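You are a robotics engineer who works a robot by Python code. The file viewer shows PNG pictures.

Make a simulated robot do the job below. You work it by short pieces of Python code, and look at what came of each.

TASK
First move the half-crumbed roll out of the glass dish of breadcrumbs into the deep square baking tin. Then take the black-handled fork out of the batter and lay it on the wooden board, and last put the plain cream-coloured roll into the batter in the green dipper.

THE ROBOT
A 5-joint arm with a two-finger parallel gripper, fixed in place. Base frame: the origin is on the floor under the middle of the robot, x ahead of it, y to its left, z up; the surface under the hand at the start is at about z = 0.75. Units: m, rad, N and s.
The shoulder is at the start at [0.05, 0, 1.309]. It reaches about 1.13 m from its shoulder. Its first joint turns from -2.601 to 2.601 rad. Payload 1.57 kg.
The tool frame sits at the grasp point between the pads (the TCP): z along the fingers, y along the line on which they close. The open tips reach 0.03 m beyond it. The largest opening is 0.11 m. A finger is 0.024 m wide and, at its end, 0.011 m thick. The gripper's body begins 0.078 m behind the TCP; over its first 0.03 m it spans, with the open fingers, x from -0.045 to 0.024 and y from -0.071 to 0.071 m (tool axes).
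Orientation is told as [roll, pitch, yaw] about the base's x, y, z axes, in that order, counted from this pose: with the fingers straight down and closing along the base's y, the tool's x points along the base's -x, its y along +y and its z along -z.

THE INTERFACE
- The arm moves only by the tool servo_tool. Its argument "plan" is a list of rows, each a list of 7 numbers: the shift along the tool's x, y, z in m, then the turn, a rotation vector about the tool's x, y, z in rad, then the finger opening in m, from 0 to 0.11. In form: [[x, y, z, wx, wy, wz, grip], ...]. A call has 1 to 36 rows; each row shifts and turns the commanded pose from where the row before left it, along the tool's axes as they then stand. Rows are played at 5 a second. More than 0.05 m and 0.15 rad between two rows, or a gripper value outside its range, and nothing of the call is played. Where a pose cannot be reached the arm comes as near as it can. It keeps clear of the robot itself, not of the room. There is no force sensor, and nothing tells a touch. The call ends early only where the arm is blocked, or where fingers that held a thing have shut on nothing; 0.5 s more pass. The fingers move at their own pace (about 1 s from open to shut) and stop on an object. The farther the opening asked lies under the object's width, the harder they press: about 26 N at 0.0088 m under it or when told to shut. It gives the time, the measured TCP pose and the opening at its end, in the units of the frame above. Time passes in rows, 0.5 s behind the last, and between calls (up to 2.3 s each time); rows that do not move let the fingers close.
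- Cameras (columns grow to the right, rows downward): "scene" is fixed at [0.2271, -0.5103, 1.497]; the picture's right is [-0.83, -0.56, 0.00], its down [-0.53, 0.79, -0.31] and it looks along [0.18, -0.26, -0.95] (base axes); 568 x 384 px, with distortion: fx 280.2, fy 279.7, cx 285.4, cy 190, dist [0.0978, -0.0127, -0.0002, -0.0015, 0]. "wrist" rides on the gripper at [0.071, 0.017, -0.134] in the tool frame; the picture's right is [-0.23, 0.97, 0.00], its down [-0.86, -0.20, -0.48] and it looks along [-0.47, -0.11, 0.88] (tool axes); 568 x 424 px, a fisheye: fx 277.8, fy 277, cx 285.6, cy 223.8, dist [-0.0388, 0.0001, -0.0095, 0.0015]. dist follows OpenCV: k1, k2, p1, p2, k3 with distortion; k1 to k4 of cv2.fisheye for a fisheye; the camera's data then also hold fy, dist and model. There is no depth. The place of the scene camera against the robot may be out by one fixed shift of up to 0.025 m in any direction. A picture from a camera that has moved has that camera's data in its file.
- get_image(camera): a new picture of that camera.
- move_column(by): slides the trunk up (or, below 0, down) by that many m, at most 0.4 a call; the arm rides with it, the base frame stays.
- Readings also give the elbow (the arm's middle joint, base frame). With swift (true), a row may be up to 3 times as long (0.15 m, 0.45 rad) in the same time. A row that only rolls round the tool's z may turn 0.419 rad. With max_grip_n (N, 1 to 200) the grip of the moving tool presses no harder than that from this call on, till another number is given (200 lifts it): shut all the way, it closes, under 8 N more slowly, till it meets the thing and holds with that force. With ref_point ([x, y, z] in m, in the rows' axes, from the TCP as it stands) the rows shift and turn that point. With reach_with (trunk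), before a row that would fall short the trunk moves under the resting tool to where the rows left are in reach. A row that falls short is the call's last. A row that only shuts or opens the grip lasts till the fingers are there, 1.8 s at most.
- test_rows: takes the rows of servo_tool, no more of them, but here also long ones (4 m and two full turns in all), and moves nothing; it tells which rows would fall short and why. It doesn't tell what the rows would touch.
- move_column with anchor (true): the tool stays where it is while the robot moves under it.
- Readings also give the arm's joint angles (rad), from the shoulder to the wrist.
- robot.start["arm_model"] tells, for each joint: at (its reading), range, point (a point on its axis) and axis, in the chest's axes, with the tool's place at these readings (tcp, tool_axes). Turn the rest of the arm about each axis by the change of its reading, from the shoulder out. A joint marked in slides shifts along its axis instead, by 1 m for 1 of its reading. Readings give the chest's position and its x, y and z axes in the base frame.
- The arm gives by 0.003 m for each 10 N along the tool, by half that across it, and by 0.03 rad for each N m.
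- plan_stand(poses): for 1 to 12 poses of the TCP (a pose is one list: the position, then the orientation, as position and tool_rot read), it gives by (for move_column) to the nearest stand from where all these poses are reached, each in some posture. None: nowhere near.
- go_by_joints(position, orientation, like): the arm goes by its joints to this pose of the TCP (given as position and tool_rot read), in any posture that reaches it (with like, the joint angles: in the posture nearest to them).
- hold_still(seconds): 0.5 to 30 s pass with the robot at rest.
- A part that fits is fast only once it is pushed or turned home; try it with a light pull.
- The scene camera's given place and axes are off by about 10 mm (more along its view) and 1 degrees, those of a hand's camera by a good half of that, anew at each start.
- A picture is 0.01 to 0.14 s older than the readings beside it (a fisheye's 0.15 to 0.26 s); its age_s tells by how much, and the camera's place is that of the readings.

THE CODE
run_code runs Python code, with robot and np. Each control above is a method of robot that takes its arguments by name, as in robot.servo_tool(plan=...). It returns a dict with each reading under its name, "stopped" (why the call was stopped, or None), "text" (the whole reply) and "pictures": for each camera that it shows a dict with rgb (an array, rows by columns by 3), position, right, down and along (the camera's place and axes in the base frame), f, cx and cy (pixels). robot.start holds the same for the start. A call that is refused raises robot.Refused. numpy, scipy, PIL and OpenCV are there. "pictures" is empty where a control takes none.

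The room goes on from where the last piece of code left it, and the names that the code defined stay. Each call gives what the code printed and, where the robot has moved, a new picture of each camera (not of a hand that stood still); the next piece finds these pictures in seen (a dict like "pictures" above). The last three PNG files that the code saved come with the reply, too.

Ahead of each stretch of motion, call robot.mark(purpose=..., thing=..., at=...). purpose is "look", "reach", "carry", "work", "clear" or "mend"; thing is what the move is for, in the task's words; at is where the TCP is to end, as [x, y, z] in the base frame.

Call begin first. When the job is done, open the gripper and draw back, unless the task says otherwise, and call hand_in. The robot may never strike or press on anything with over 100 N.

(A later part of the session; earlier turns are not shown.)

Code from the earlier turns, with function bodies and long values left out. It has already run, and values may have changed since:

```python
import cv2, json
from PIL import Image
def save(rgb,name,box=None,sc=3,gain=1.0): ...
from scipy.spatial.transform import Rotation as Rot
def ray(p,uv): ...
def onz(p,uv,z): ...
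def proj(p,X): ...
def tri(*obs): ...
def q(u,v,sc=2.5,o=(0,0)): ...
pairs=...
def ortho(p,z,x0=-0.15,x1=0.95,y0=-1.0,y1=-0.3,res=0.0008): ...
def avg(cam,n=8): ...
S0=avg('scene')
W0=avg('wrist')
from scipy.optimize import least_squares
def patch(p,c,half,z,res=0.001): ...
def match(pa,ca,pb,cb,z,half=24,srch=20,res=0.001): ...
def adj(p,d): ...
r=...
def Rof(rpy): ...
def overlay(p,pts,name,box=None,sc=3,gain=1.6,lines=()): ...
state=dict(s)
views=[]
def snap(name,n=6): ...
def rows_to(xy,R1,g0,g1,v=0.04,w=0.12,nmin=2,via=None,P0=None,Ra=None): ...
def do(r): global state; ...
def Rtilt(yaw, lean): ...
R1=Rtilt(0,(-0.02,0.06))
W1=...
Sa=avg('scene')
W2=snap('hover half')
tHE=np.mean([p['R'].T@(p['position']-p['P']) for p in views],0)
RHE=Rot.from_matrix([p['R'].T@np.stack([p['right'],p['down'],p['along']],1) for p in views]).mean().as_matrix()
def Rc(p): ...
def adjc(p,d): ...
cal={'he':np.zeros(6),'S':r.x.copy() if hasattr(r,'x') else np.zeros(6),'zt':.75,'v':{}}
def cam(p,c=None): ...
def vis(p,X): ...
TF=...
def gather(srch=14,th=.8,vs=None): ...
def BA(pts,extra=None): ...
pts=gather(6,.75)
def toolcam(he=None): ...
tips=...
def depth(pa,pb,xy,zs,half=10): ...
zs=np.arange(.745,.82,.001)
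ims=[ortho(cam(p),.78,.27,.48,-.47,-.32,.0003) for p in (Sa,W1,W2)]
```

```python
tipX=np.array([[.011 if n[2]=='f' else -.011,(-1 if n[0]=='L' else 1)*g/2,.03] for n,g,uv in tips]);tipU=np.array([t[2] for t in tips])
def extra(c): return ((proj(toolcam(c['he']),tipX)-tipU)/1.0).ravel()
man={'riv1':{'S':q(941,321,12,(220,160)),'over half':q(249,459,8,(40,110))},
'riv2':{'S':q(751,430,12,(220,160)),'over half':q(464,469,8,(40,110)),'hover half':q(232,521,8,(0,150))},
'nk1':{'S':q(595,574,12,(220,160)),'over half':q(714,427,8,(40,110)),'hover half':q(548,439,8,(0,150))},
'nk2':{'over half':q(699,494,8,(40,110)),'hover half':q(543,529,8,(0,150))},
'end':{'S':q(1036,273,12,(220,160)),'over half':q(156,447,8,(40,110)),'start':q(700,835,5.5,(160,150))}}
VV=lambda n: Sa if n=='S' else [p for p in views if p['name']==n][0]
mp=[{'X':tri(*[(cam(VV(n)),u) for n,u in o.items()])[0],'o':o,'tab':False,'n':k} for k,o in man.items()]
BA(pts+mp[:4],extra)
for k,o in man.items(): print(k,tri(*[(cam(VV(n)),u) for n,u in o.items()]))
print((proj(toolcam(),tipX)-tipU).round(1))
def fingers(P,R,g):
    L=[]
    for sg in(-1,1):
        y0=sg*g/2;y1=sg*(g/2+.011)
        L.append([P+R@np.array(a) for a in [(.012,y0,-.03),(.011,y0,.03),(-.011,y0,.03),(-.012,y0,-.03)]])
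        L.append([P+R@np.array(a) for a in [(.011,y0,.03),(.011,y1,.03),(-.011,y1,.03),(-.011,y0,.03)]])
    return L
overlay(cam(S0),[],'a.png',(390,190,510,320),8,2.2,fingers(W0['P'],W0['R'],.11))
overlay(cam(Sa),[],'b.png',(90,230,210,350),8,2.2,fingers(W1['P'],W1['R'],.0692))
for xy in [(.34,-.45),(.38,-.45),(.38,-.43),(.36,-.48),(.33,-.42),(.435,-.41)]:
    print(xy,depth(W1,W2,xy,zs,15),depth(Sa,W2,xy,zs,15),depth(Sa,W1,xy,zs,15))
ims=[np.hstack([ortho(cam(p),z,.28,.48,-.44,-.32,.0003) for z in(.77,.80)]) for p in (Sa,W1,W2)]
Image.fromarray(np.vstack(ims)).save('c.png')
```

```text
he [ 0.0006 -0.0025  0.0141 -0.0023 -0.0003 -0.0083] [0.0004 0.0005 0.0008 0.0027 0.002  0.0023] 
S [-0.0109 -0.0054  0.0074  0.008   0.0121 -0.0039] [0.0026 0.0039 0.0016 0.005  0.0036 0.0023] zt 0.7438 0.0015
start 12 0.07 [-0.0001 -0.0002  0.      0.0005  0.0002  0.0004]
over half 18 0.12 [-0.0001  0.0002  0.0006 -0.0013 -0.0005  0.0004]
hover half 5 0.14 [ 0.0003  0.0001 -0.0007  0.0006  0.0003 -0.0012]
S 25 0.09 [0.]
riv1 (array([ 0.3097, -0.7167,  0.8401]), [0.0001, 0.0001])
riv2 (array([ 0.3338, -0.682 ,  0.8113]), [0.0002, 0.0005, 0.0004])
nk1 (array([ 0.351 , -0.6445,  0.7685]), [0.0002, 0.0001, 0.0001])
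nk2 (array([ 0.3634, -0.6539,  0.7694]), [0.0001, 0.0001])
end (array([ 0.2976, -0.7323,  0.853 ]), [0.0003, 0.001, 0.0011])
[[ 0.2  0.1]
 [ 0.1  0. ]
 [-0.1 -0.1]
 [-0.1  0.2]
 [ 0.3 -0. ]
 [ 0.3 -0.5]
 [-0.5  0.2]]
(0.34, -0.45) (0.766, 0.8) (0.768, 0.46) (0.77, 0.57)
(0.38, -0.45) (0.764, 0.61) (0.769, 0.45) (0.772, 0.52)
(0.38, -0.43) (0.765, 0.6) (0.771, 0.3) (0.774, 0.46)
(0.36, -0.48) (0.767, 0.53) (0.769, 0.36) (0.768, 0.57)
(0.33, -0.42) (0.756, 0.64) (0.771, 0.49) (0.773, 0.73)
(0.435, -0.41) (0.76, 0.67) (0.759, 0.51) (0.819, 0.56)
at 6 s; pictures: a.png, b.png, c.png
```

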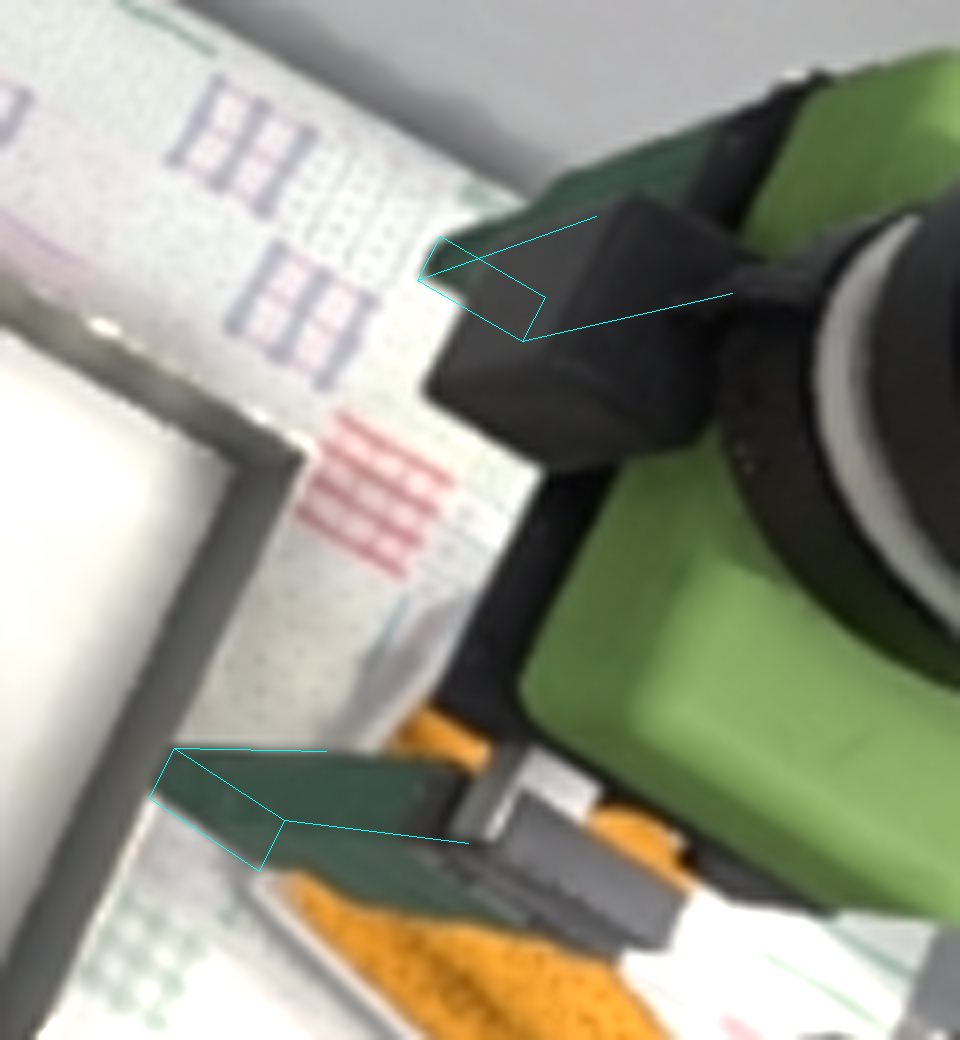

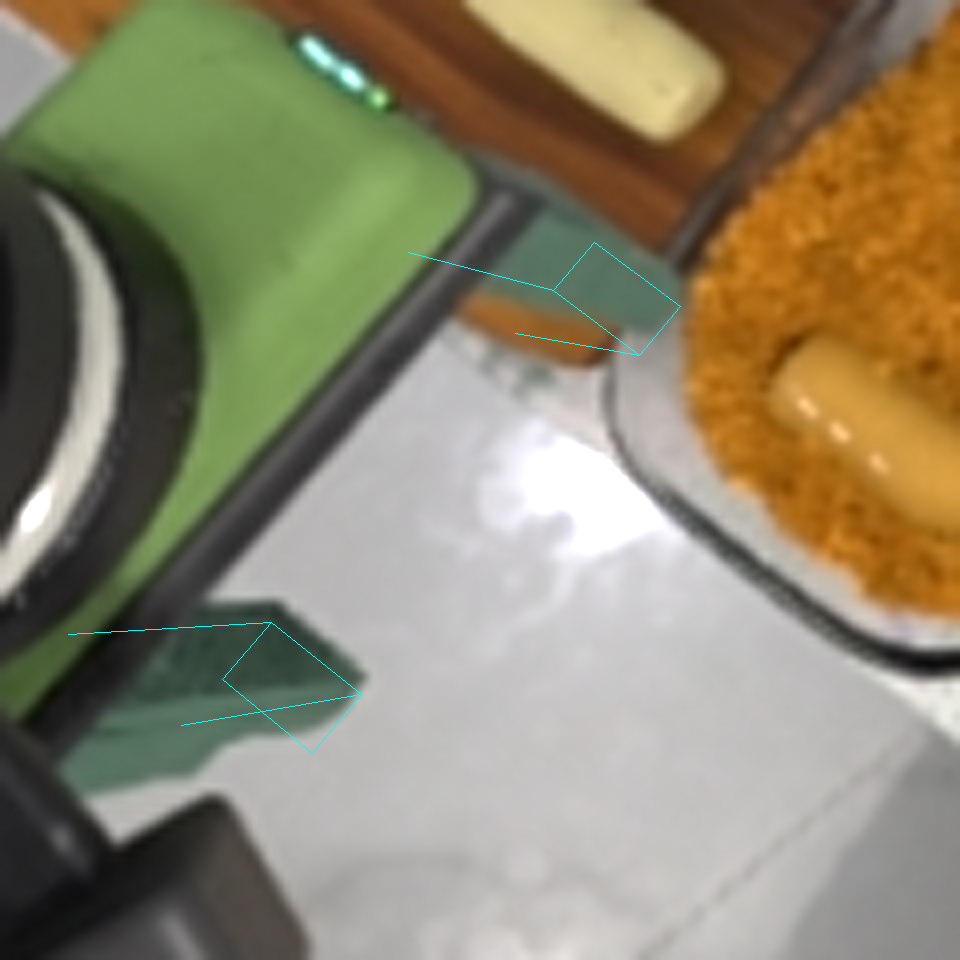

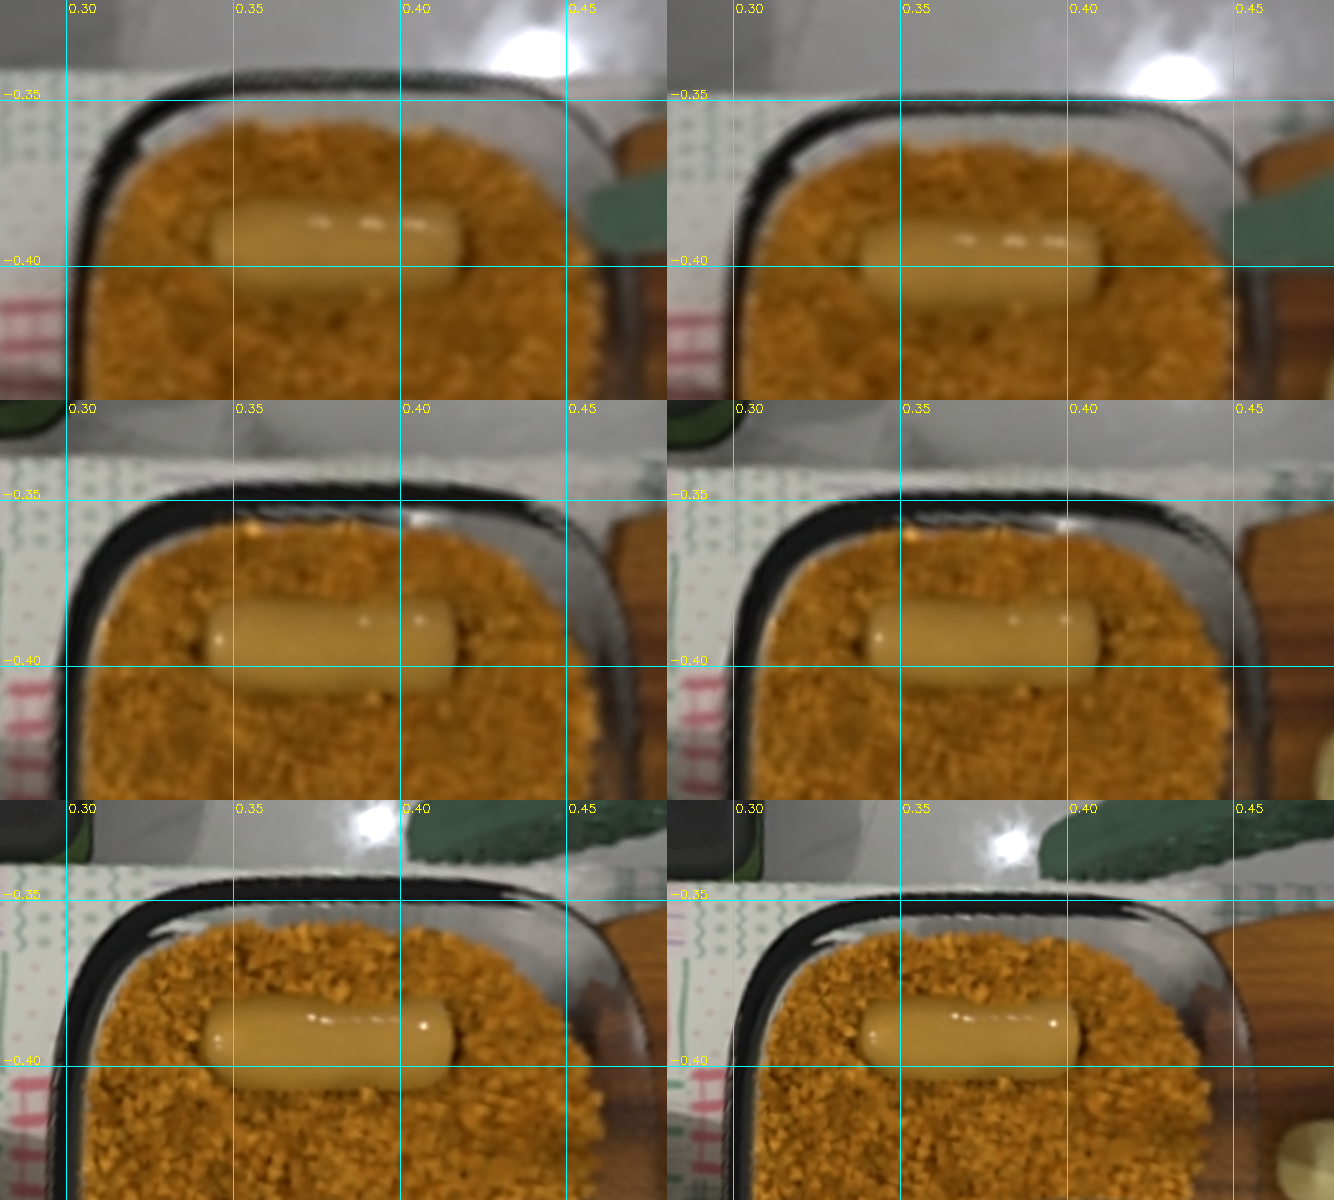

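```python
def toolpose(p,c=None):
    a=cam(p,c);t=toolcam((c or cal)['he']);R=Rc(a)@Rc(t).T
    return a['position']-R@t['position'],R
sf=[(W0,(-.011,.055,.03),q(174,749,8,(390,190))),(W0,(-.011,-.055,.03),q(421,279,8,(390,190))),
(W1,(.011,.0346,.03),q(368,677,8,(90,230))),(W1,(-.011,.0346,.03),q(279,602,8,(90,230))),(W1,(.011,-.0346,.03),q(648,336,8,(90,230)))]
def extra(c):
    X=[]
    for p,a,u in sf:
        P,R=toolpose(p,c);X.append(P+R@np.array(a))
    return np.r_[((proj(toolcam(c['he']),tipX)-tipU)/.7).ravel(),((proj(cam(Sa,c),X)-np.array([x[2] for x in sf]))/.5).ravel()]
BA(pts+mp[:4],extra);print(extra(cal).round(1))
for k,o in man.items(): print(k,tri(*[(cam(VV(n)),u) for n,u in o.items()]))
for xy in [(.34,-.45),(.38,-.45),(.38,-.43),(.36,-.48),(.33,-.42),(.415,-.393),(.343,-.393),(.39,-.412)]:
    print(xy,depth(W1,W2,xy,zs,15),depth(Sa,W2,xy,zs,15),depth(Sa,W1,xy,zs,15))
print(toolpose(W2))
ims=[np.hstack([ortho(cam(p),z,.28,.48,-.44,-.32,.0003) for z in(.765,.79)]) for p in (Sa,W1,W2)]
Image.fromarray(np.vstack(ims)).save('c.png')
```

```text
he [ 0.0007 -0.0025  0.0138 -0.0026 -0.0005 -0.0088] [0.0004 0.0005 0.0005 0.0026 0.0019 0.0019] 
S [-0.0134 -0.0017  0.0074  0.0035  0.0091 -0.003 ] [0.0016 0.0014 0.001  0.0023 0.0028 0.0018] zt 0.7441 0.0013
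start 12 0.07 [ 0.0001 -0.0001  0.0002  0.0006 -0.0003  0.0006]
over half 18 0.13 [-0.0004  0.      0.0006 -0.0015 -0.0001  0.0004]
hover half 5 0.15 [ 0.0003  0.0001 -0.0008  0.0007  0.0002 -0.0013]
S 25 0.11 [0.]
[ 0.4  0.1  0.2 -0.1 -0.5  0.  -0.5  0.5  0.5  0.   0.4 -0.8 -1.   0.4
  1.3 -0.4 -0.   0.2 -0.1 -0.4 -0.2  0.6 -0.9  1. ]
riv1 (array([ 0.3095, -0.716 ,  0.8412]), [0.0003, 0.0003])
riv2 (array([ 0.3337, -0.6814,  0.8123]), [0.0003, 0.0006, 0.0004])
nk1 (array([ 0.3508, -0.644 ,  0.7696]), [0.0002, 0.0001, 0.0002])
nk2 (array([ 0.3633, -0.6538,  0.77  ]), [0.0001, 0.0001])
end (array([ 0.2975, -0.732 ,  0.8535]), [0.0004, 0.0008, 0.0012])
(0.34, -0.45) (0.766, 0.8) (0.77, 0.51) (0.772, 0.61)
(0.38, -0.45) (0.764, 0.61) (0.772, 0.46) (0.775, 0.54)
(0.38, -0.43) (0.767, 0.59) (0.772, 0.35) (0.776, 0.49)
(0.36, -0.48) (0.767, 0.53) (0.77, 0.38) (0.77, 0.6)
(0.33, -0.42) (0.756, 0.64) (0.772, 0.55) (0.774, 0.75)
(0.415, -0.393) (0.763, 0.92) (0.76, 0.83) (0.771, 0.84)
(0.343, -0.393) (0.779, 0.85) (0.774, 0.77) (0.778, 0.82)
(0.39, -0.412) (0.758, 0.85) (0.767, 0.68) (0.775, 0.77)
(array([ 0.38057731, -0.39134869,  0.8916826 ]), array([[-0.99986076,  0.00306524, -0.01779907],
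       [ 0.00202631,  0.99837072,  0.05792055],
       [ 0.01798662,  0.05787925, -0.99811731]]))
at 6 s; pictures: c.png
```

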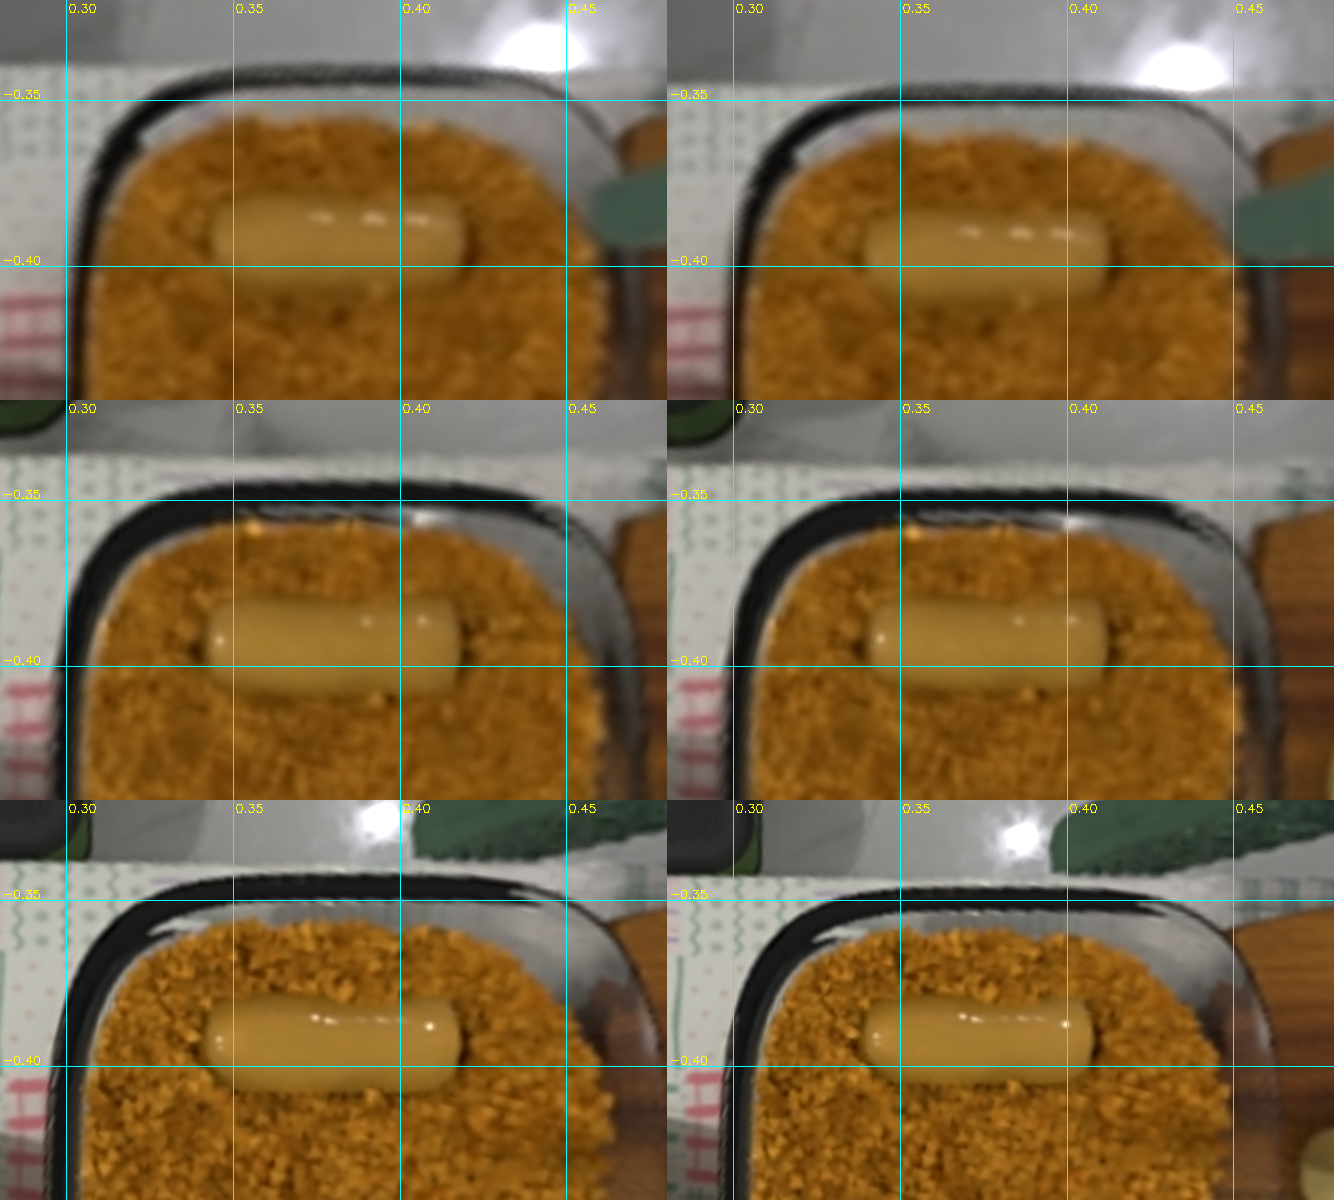

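```python
robot.mark(purpose='reach',thing='half-crumbed roll',at=[0.380,-0.395,0.793])
rows=rows_to((0.380,-0.3953),R1,.05,.045)
do(robot.servo_tool(plan=rows))
do(robot.move_column(by=0.793-state['position'][2]))
W3=snap('at half');overlay(W3,[],'a.png',(140,100,440,340),4.5,2)
```

```text
{'time_s': 7.1, 'position': [0.3816, -0.3946, 0.8916], 'tool_rot': [0.059, 0.019, -0.001], 'opening': 0.045, 'joint angles': [0.885, 0.0, 0.0, 0.009, 0.024, -1.627, -0.881], 'chest position': [-0.0002, -0.0007, 1.1287], 'stopped': None}
{'time_s': 8.8, 'position': [0.3826, -0.396, 0.7939], 'tool_rot': [0.082, 0.015, 0.005], 'opening': 0.0445, 'joint angles': [0.892, 0.0, 0.0, 0.014, 0.038, -1.642, -0.895], 'chest position': [-0.0011, 0.0004, 1.0301], 'stopped': None}
at 9 s; pictures: scene, wrist, a.png
```

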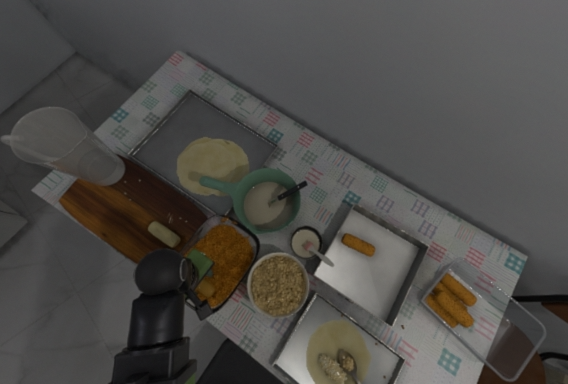

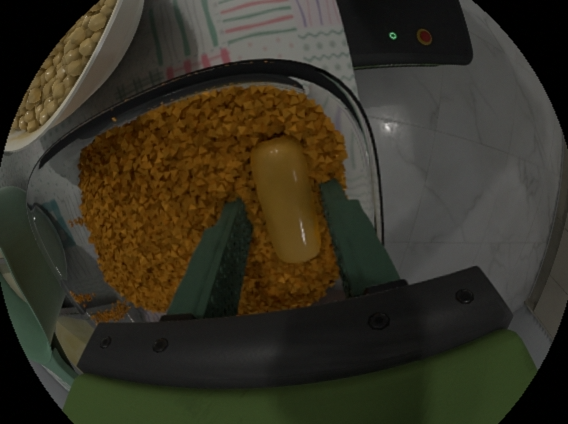

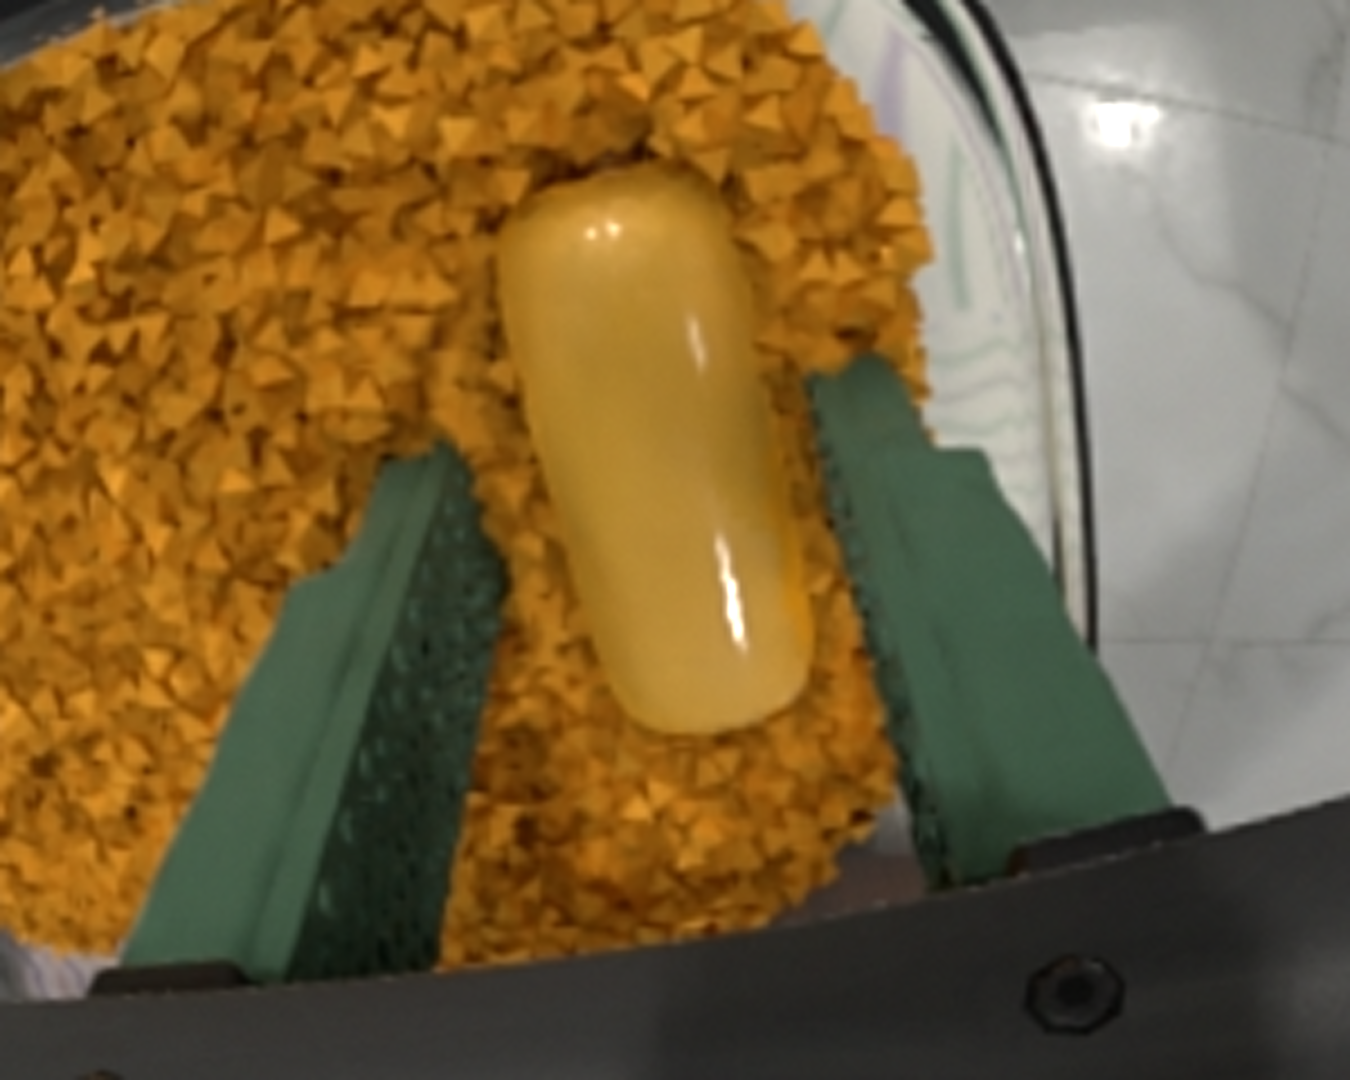

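```python
robot.mark(purpose='reach',thing='half-crumbed roll',at=[0.381,-0.395,0.796])
do(robot.move_column(by=0.003))
W4=snap('at half2');overlay(W4,[],'a.png',(140,100,440,340),4.5,2)
ims=[np.hstack([ortho(cam(p),z,.28,.48,-.44,-.32,.0003) for z in(.767,.777)]) for p in (W1,W2,W4)]
Image.fromarray(np.vstack(ims)).save('c.png')
```

```text
{'time_s': 10.3, 'position': [0.3825, -0.3961, 0.7936], 'tool_rot': [0.065, 0.021, 0.006], 'opening': 0.0449, 'joint angles': [0.885, 0.0, 0.0, 0.01, 0.024, -1.634, -0.888], 'chest position': [0.0003, -0.001, 1.0337], 'stopped': None}
at 11 s; pictures: scene, wrist, a.png, c.png
```

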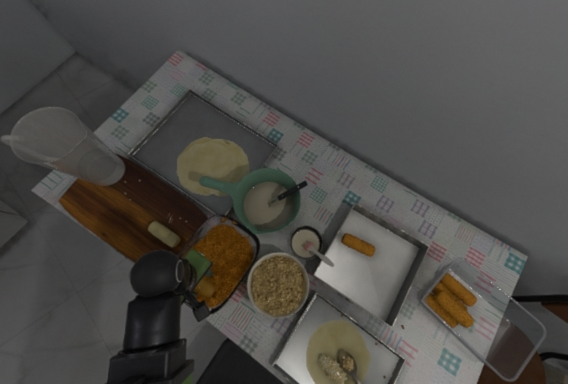

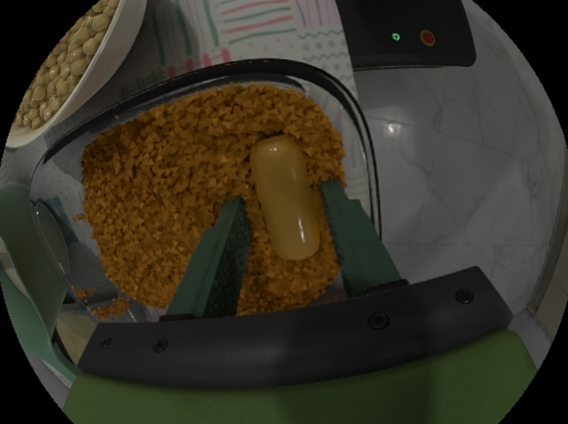

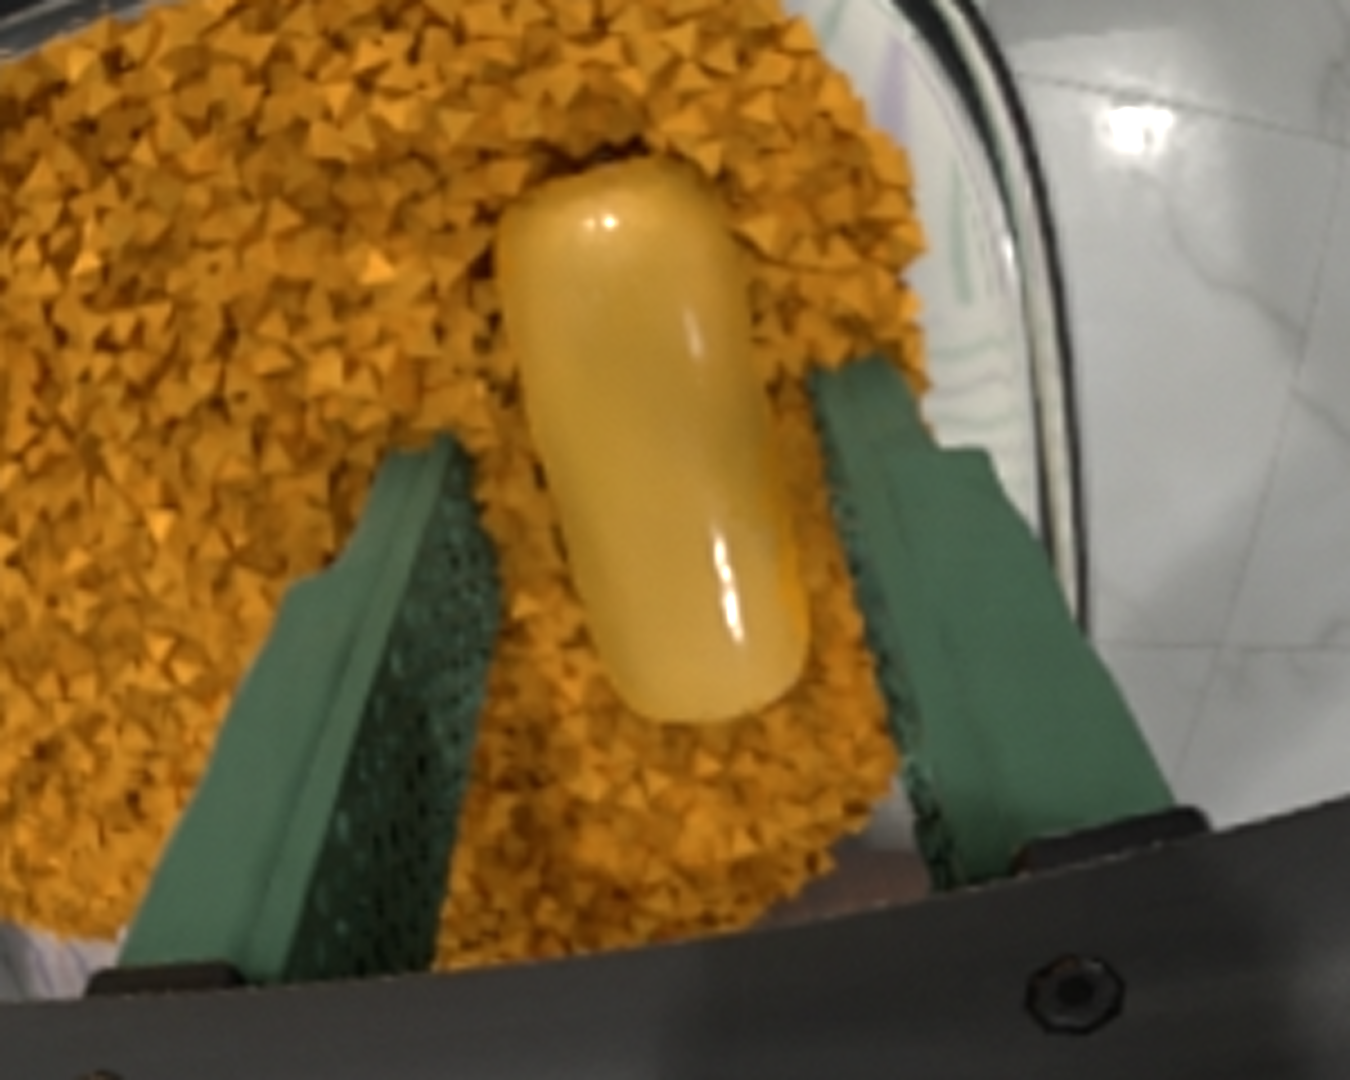

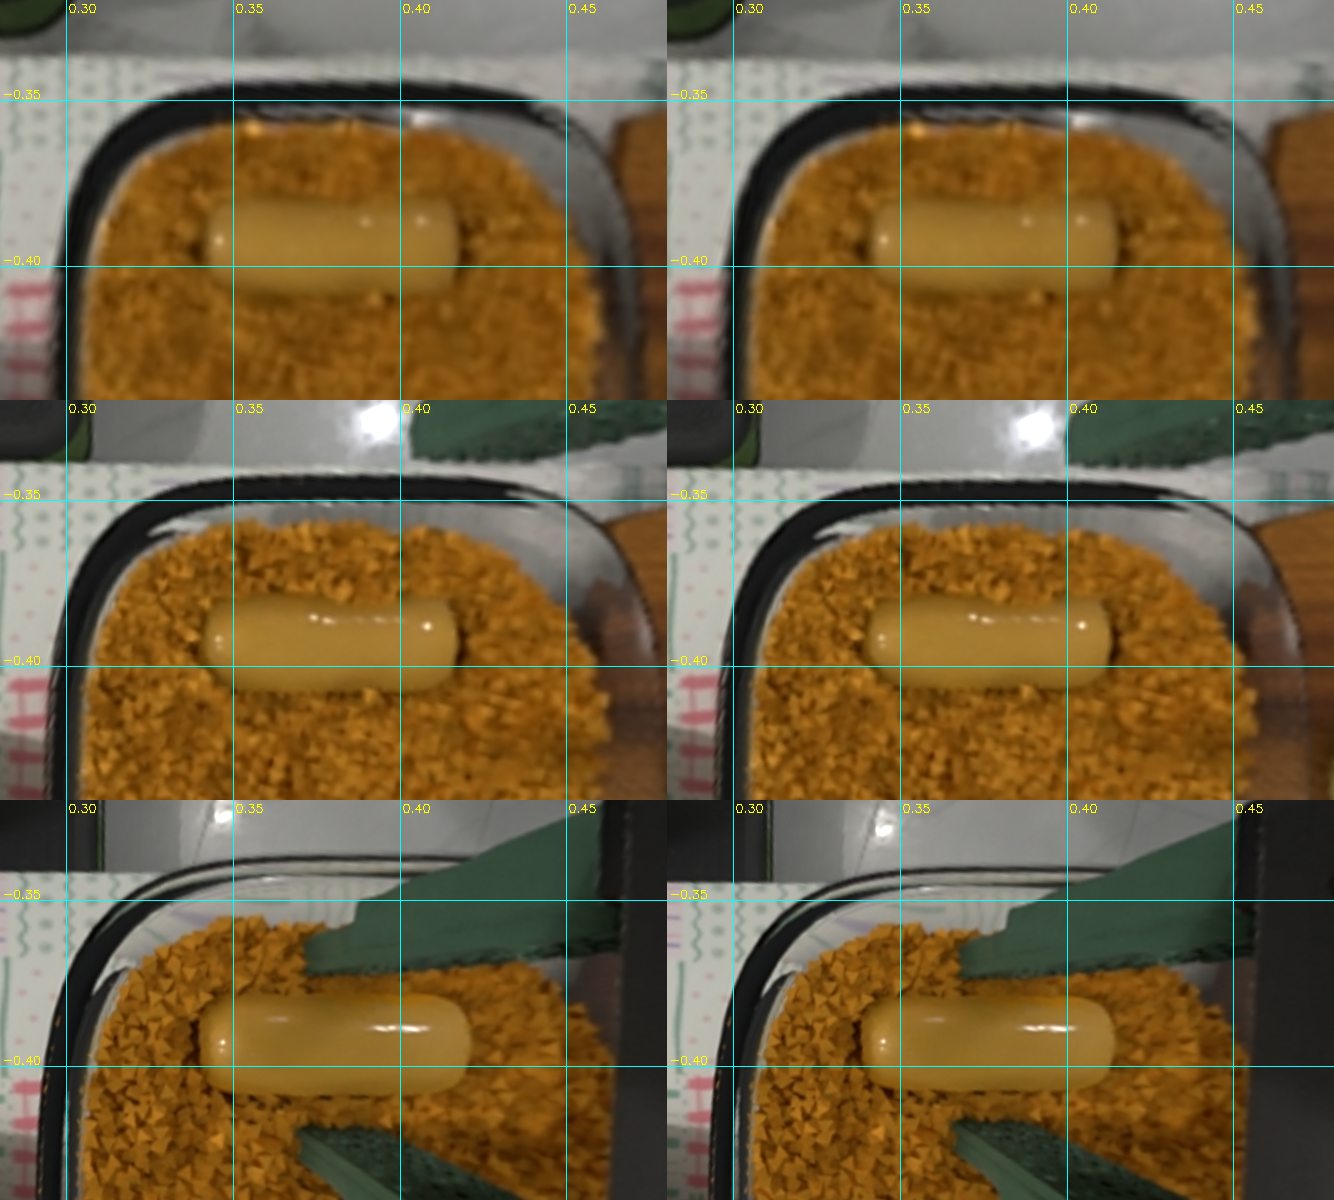

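```python
do(robot.servo_tool(plan=[[0,0,0,0,0,0,0.0]],max_grip_n=8))
W5=snap('grip half');overlay(W5,[],'a.png',(140,100,440,340),4.5,2)
```

```text
{'time_s': 16.0, 'position': [0.3821, -0.3956, 0.7938], 'tool_rot': [0.062, 0.019, -0.001], 'opening': 0.0221, 'joint angles': [0.885, 0.0, 0.0, 0.01, 0.024, -1.632, -0.883], 'chest position': [0.0003, -0.001, 1.0339], 'stopped': None}
at 17 s; pictures: scene, wrist, a.png
```

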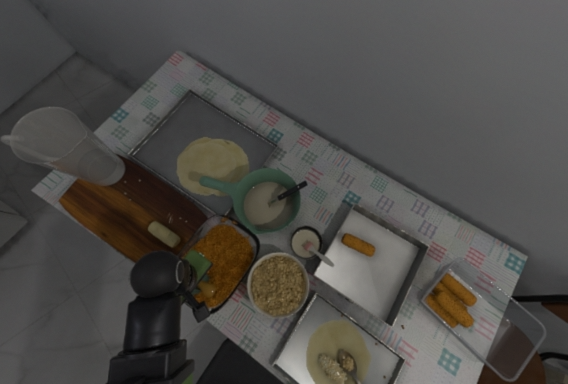

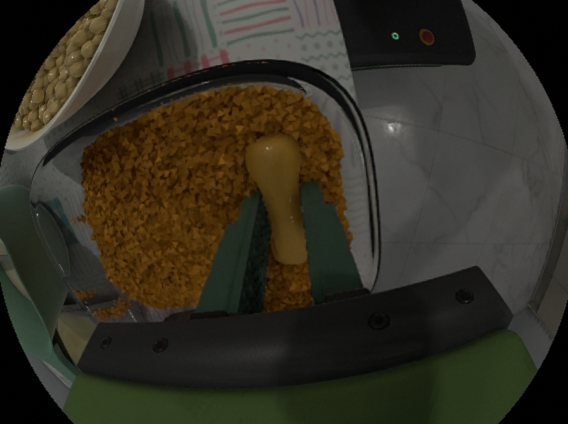

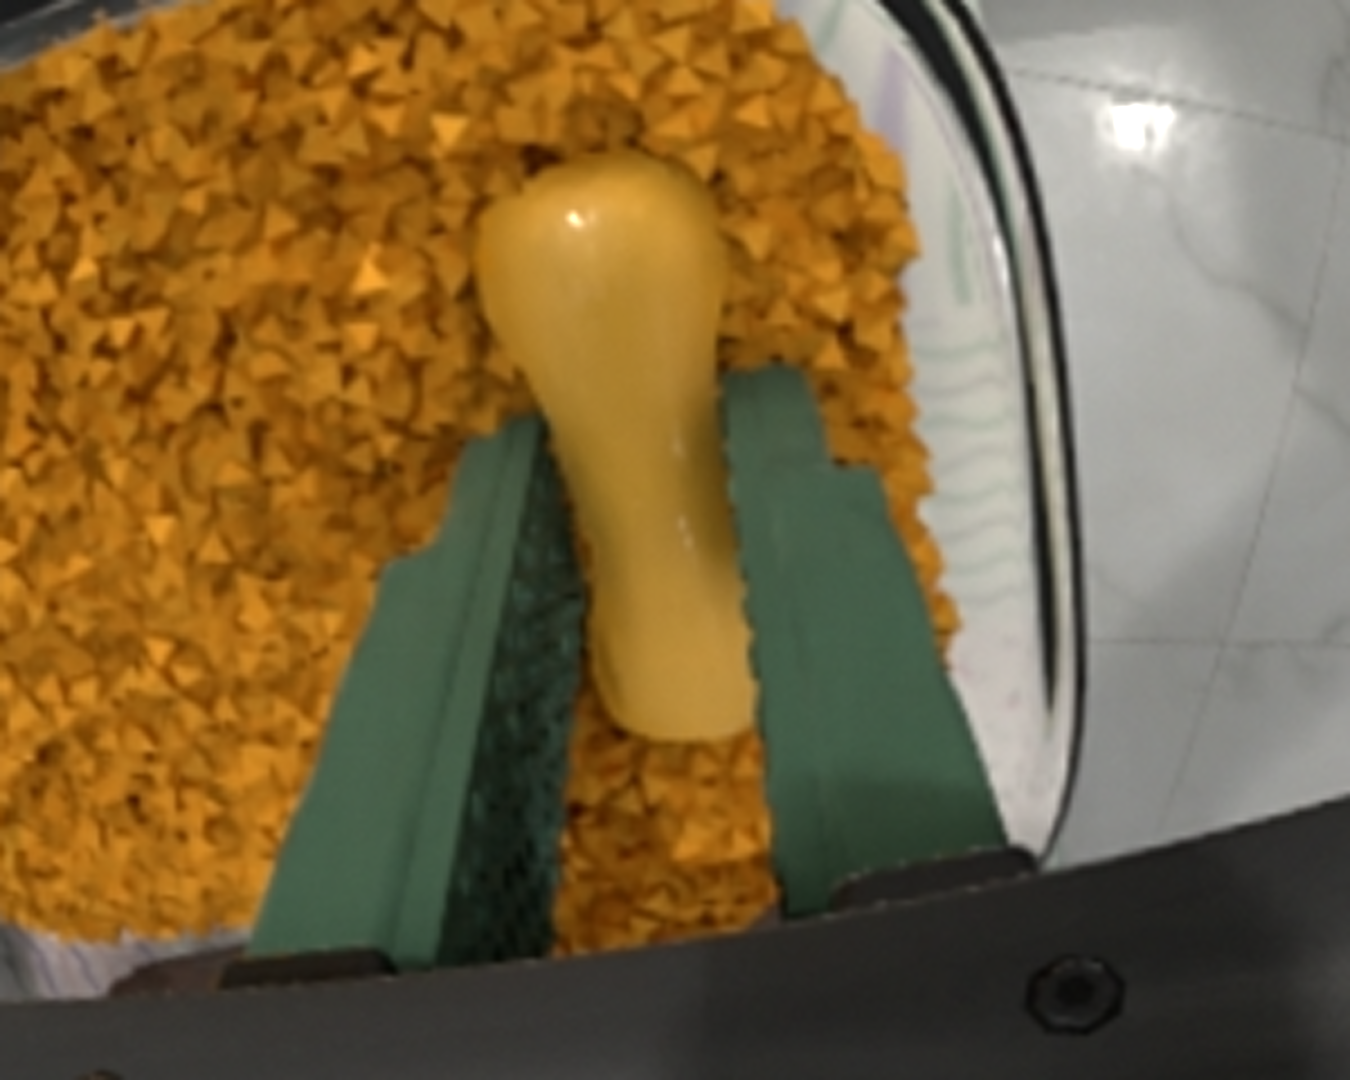

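```python
T=lambda **o: tri(*[(cam(globals()[k]),q(*v)) for k,v in o.items()])
print('brush',T(Sa=(833,663),W0=(880,493),W1=(250,101)))
for k in('tin1','tin2','tin3','tin4','roll'): print(k,T(Sa=pairs[k][0],W0=pairs[k][1]))
print('bowl',T(Sa=(696,713),W1=(447,152)))
zb=T(Sa=(833,663),W0=(880,493),W1=(250,101))[0][2]
robot.mark(purpose='carry',thing='half-crumbed roll',at=[0.045,-0.628,0.785])
do(robot.servo_tool(plan=[[0,0,0,0,0,0,0.018]],max_grip_n=4))
do(robot.move_column(by=float(np.clip(zb+0.085,0.92,0.98))-state['position'][2]))
W6=snap('lift half');overlay(W6,[],'a.png',(140,100,440,340),4.5,2)
```

```text
brush (array([ 0.1393, -0.6026,  0.8333]), [0.001, 0.0008, 0.0015])
tin1 (array([ 0.1665, -0.7736,  0.787 ]), [0.0013, 0.0013])
tin2 (array([-0.0328, -0.777 ,  0.7999]), [0.0002, 0.0002])
tin3 (array([-0.0391, -0.5713,  0.7981]), [0.0005, 0.0005])
tin4 (array([ 0.1623, -0.5637,  0.7909]), [0.0002, 0.0002])
roll (array([ 0.1046, -0.6939,  0.7621]), [0.0003, 0.0003])
bowl (array([ 0.2215, -0.4981,  0.7905]), [0.0027, 0.0027])
{'time_s': 17.2, 'position': [0.3811, -0.3944, 0.7955], 'tool_rot': [0.062, 0.019, -0.001], 'opening': 0.0215, 'joint angles': [0.885, 0.0, 0.0, 0.01, 0.024, -1.632, -0.883], 'chest position': [0.0003, -0.001, 1.0339], 'stopped': None}
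{'time_s': 19.2, 'position': [0.3806, -0.3964, 0.9197], 'tool_rot': [0.062, 0.019, -0.001], 'opening': 0.0206, 'joint angles': [0.885, 0.0, 0.0, 0.01, 0.024, -1.632, -0.885], 'chest position': [0.0002, -0.0008, 1.1574], 'stopped': None}
at 20 s; pictures: scene, wrist, a.png
```

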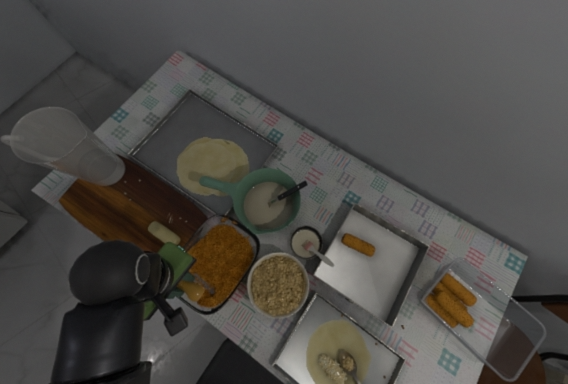

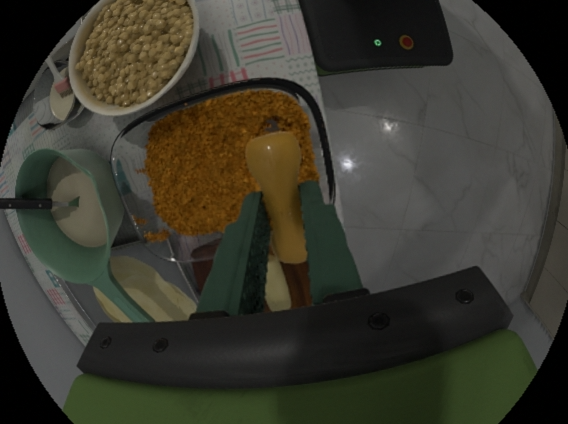

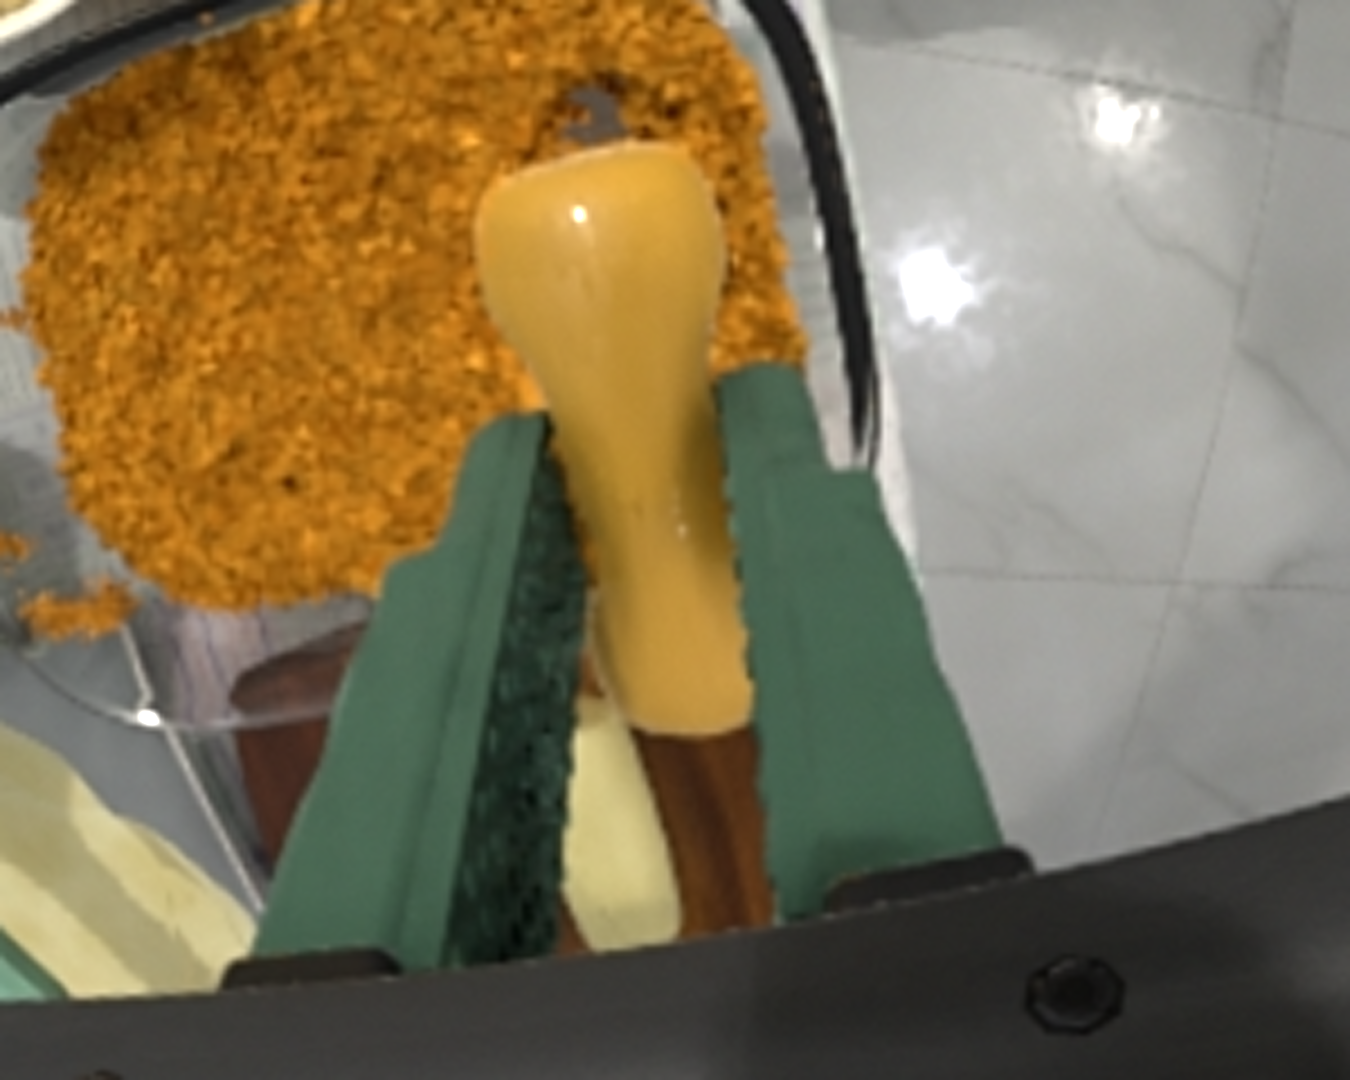

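```python
rows=rows_to((0.05,-0.640),Rof([0,0,0]),.018,.018,v=0.038,via=(0.25,-0.54))
t=robot.test_rows(plan=rows)['text'];print(len(rows),t)
assert 'every row' in t
do(robot.servo_tool(plan=rows))
assert state['stopped'] is None
W7=snap('over tin');overlay(W7,[],'a.png',None,2.5,1.8)
do(robot.move_column(by=0.7905-state['position'][2]))
W8=snap('in tin');overlay(W8,[],'b.png',(140,100,440,340),4.5,2)
```

```text
15 every row is in reach
{'time_s': 25.6, 'position': [0.0515, -0.641, 0.9188], 'tool_rot': [0.004, 0.001, 0.0], 'opening': 0.0209, 'joint angles': [1.567, 0.0, 0.0, 0.122, -0.002, -1.574, -1.569], 'chest position': [0.0, -0.0008, 1.1573], 'stopped': None}
{'time_s': 28.5, 'position': [0.0529, -0.6405, 0.7919], 'tool_rot': [0.004, 0.001, 0.0], 'opening': 0.0212, 'joint angles': [1.567, 0.0, 0.0, 0.122, -0.003, -1.574, -1.569], 'chest position': [0.0012, 0.0009, 1.0288], 'stopped': None}
at 29 s; pictures: scene, wrist, a.png, b.png
```

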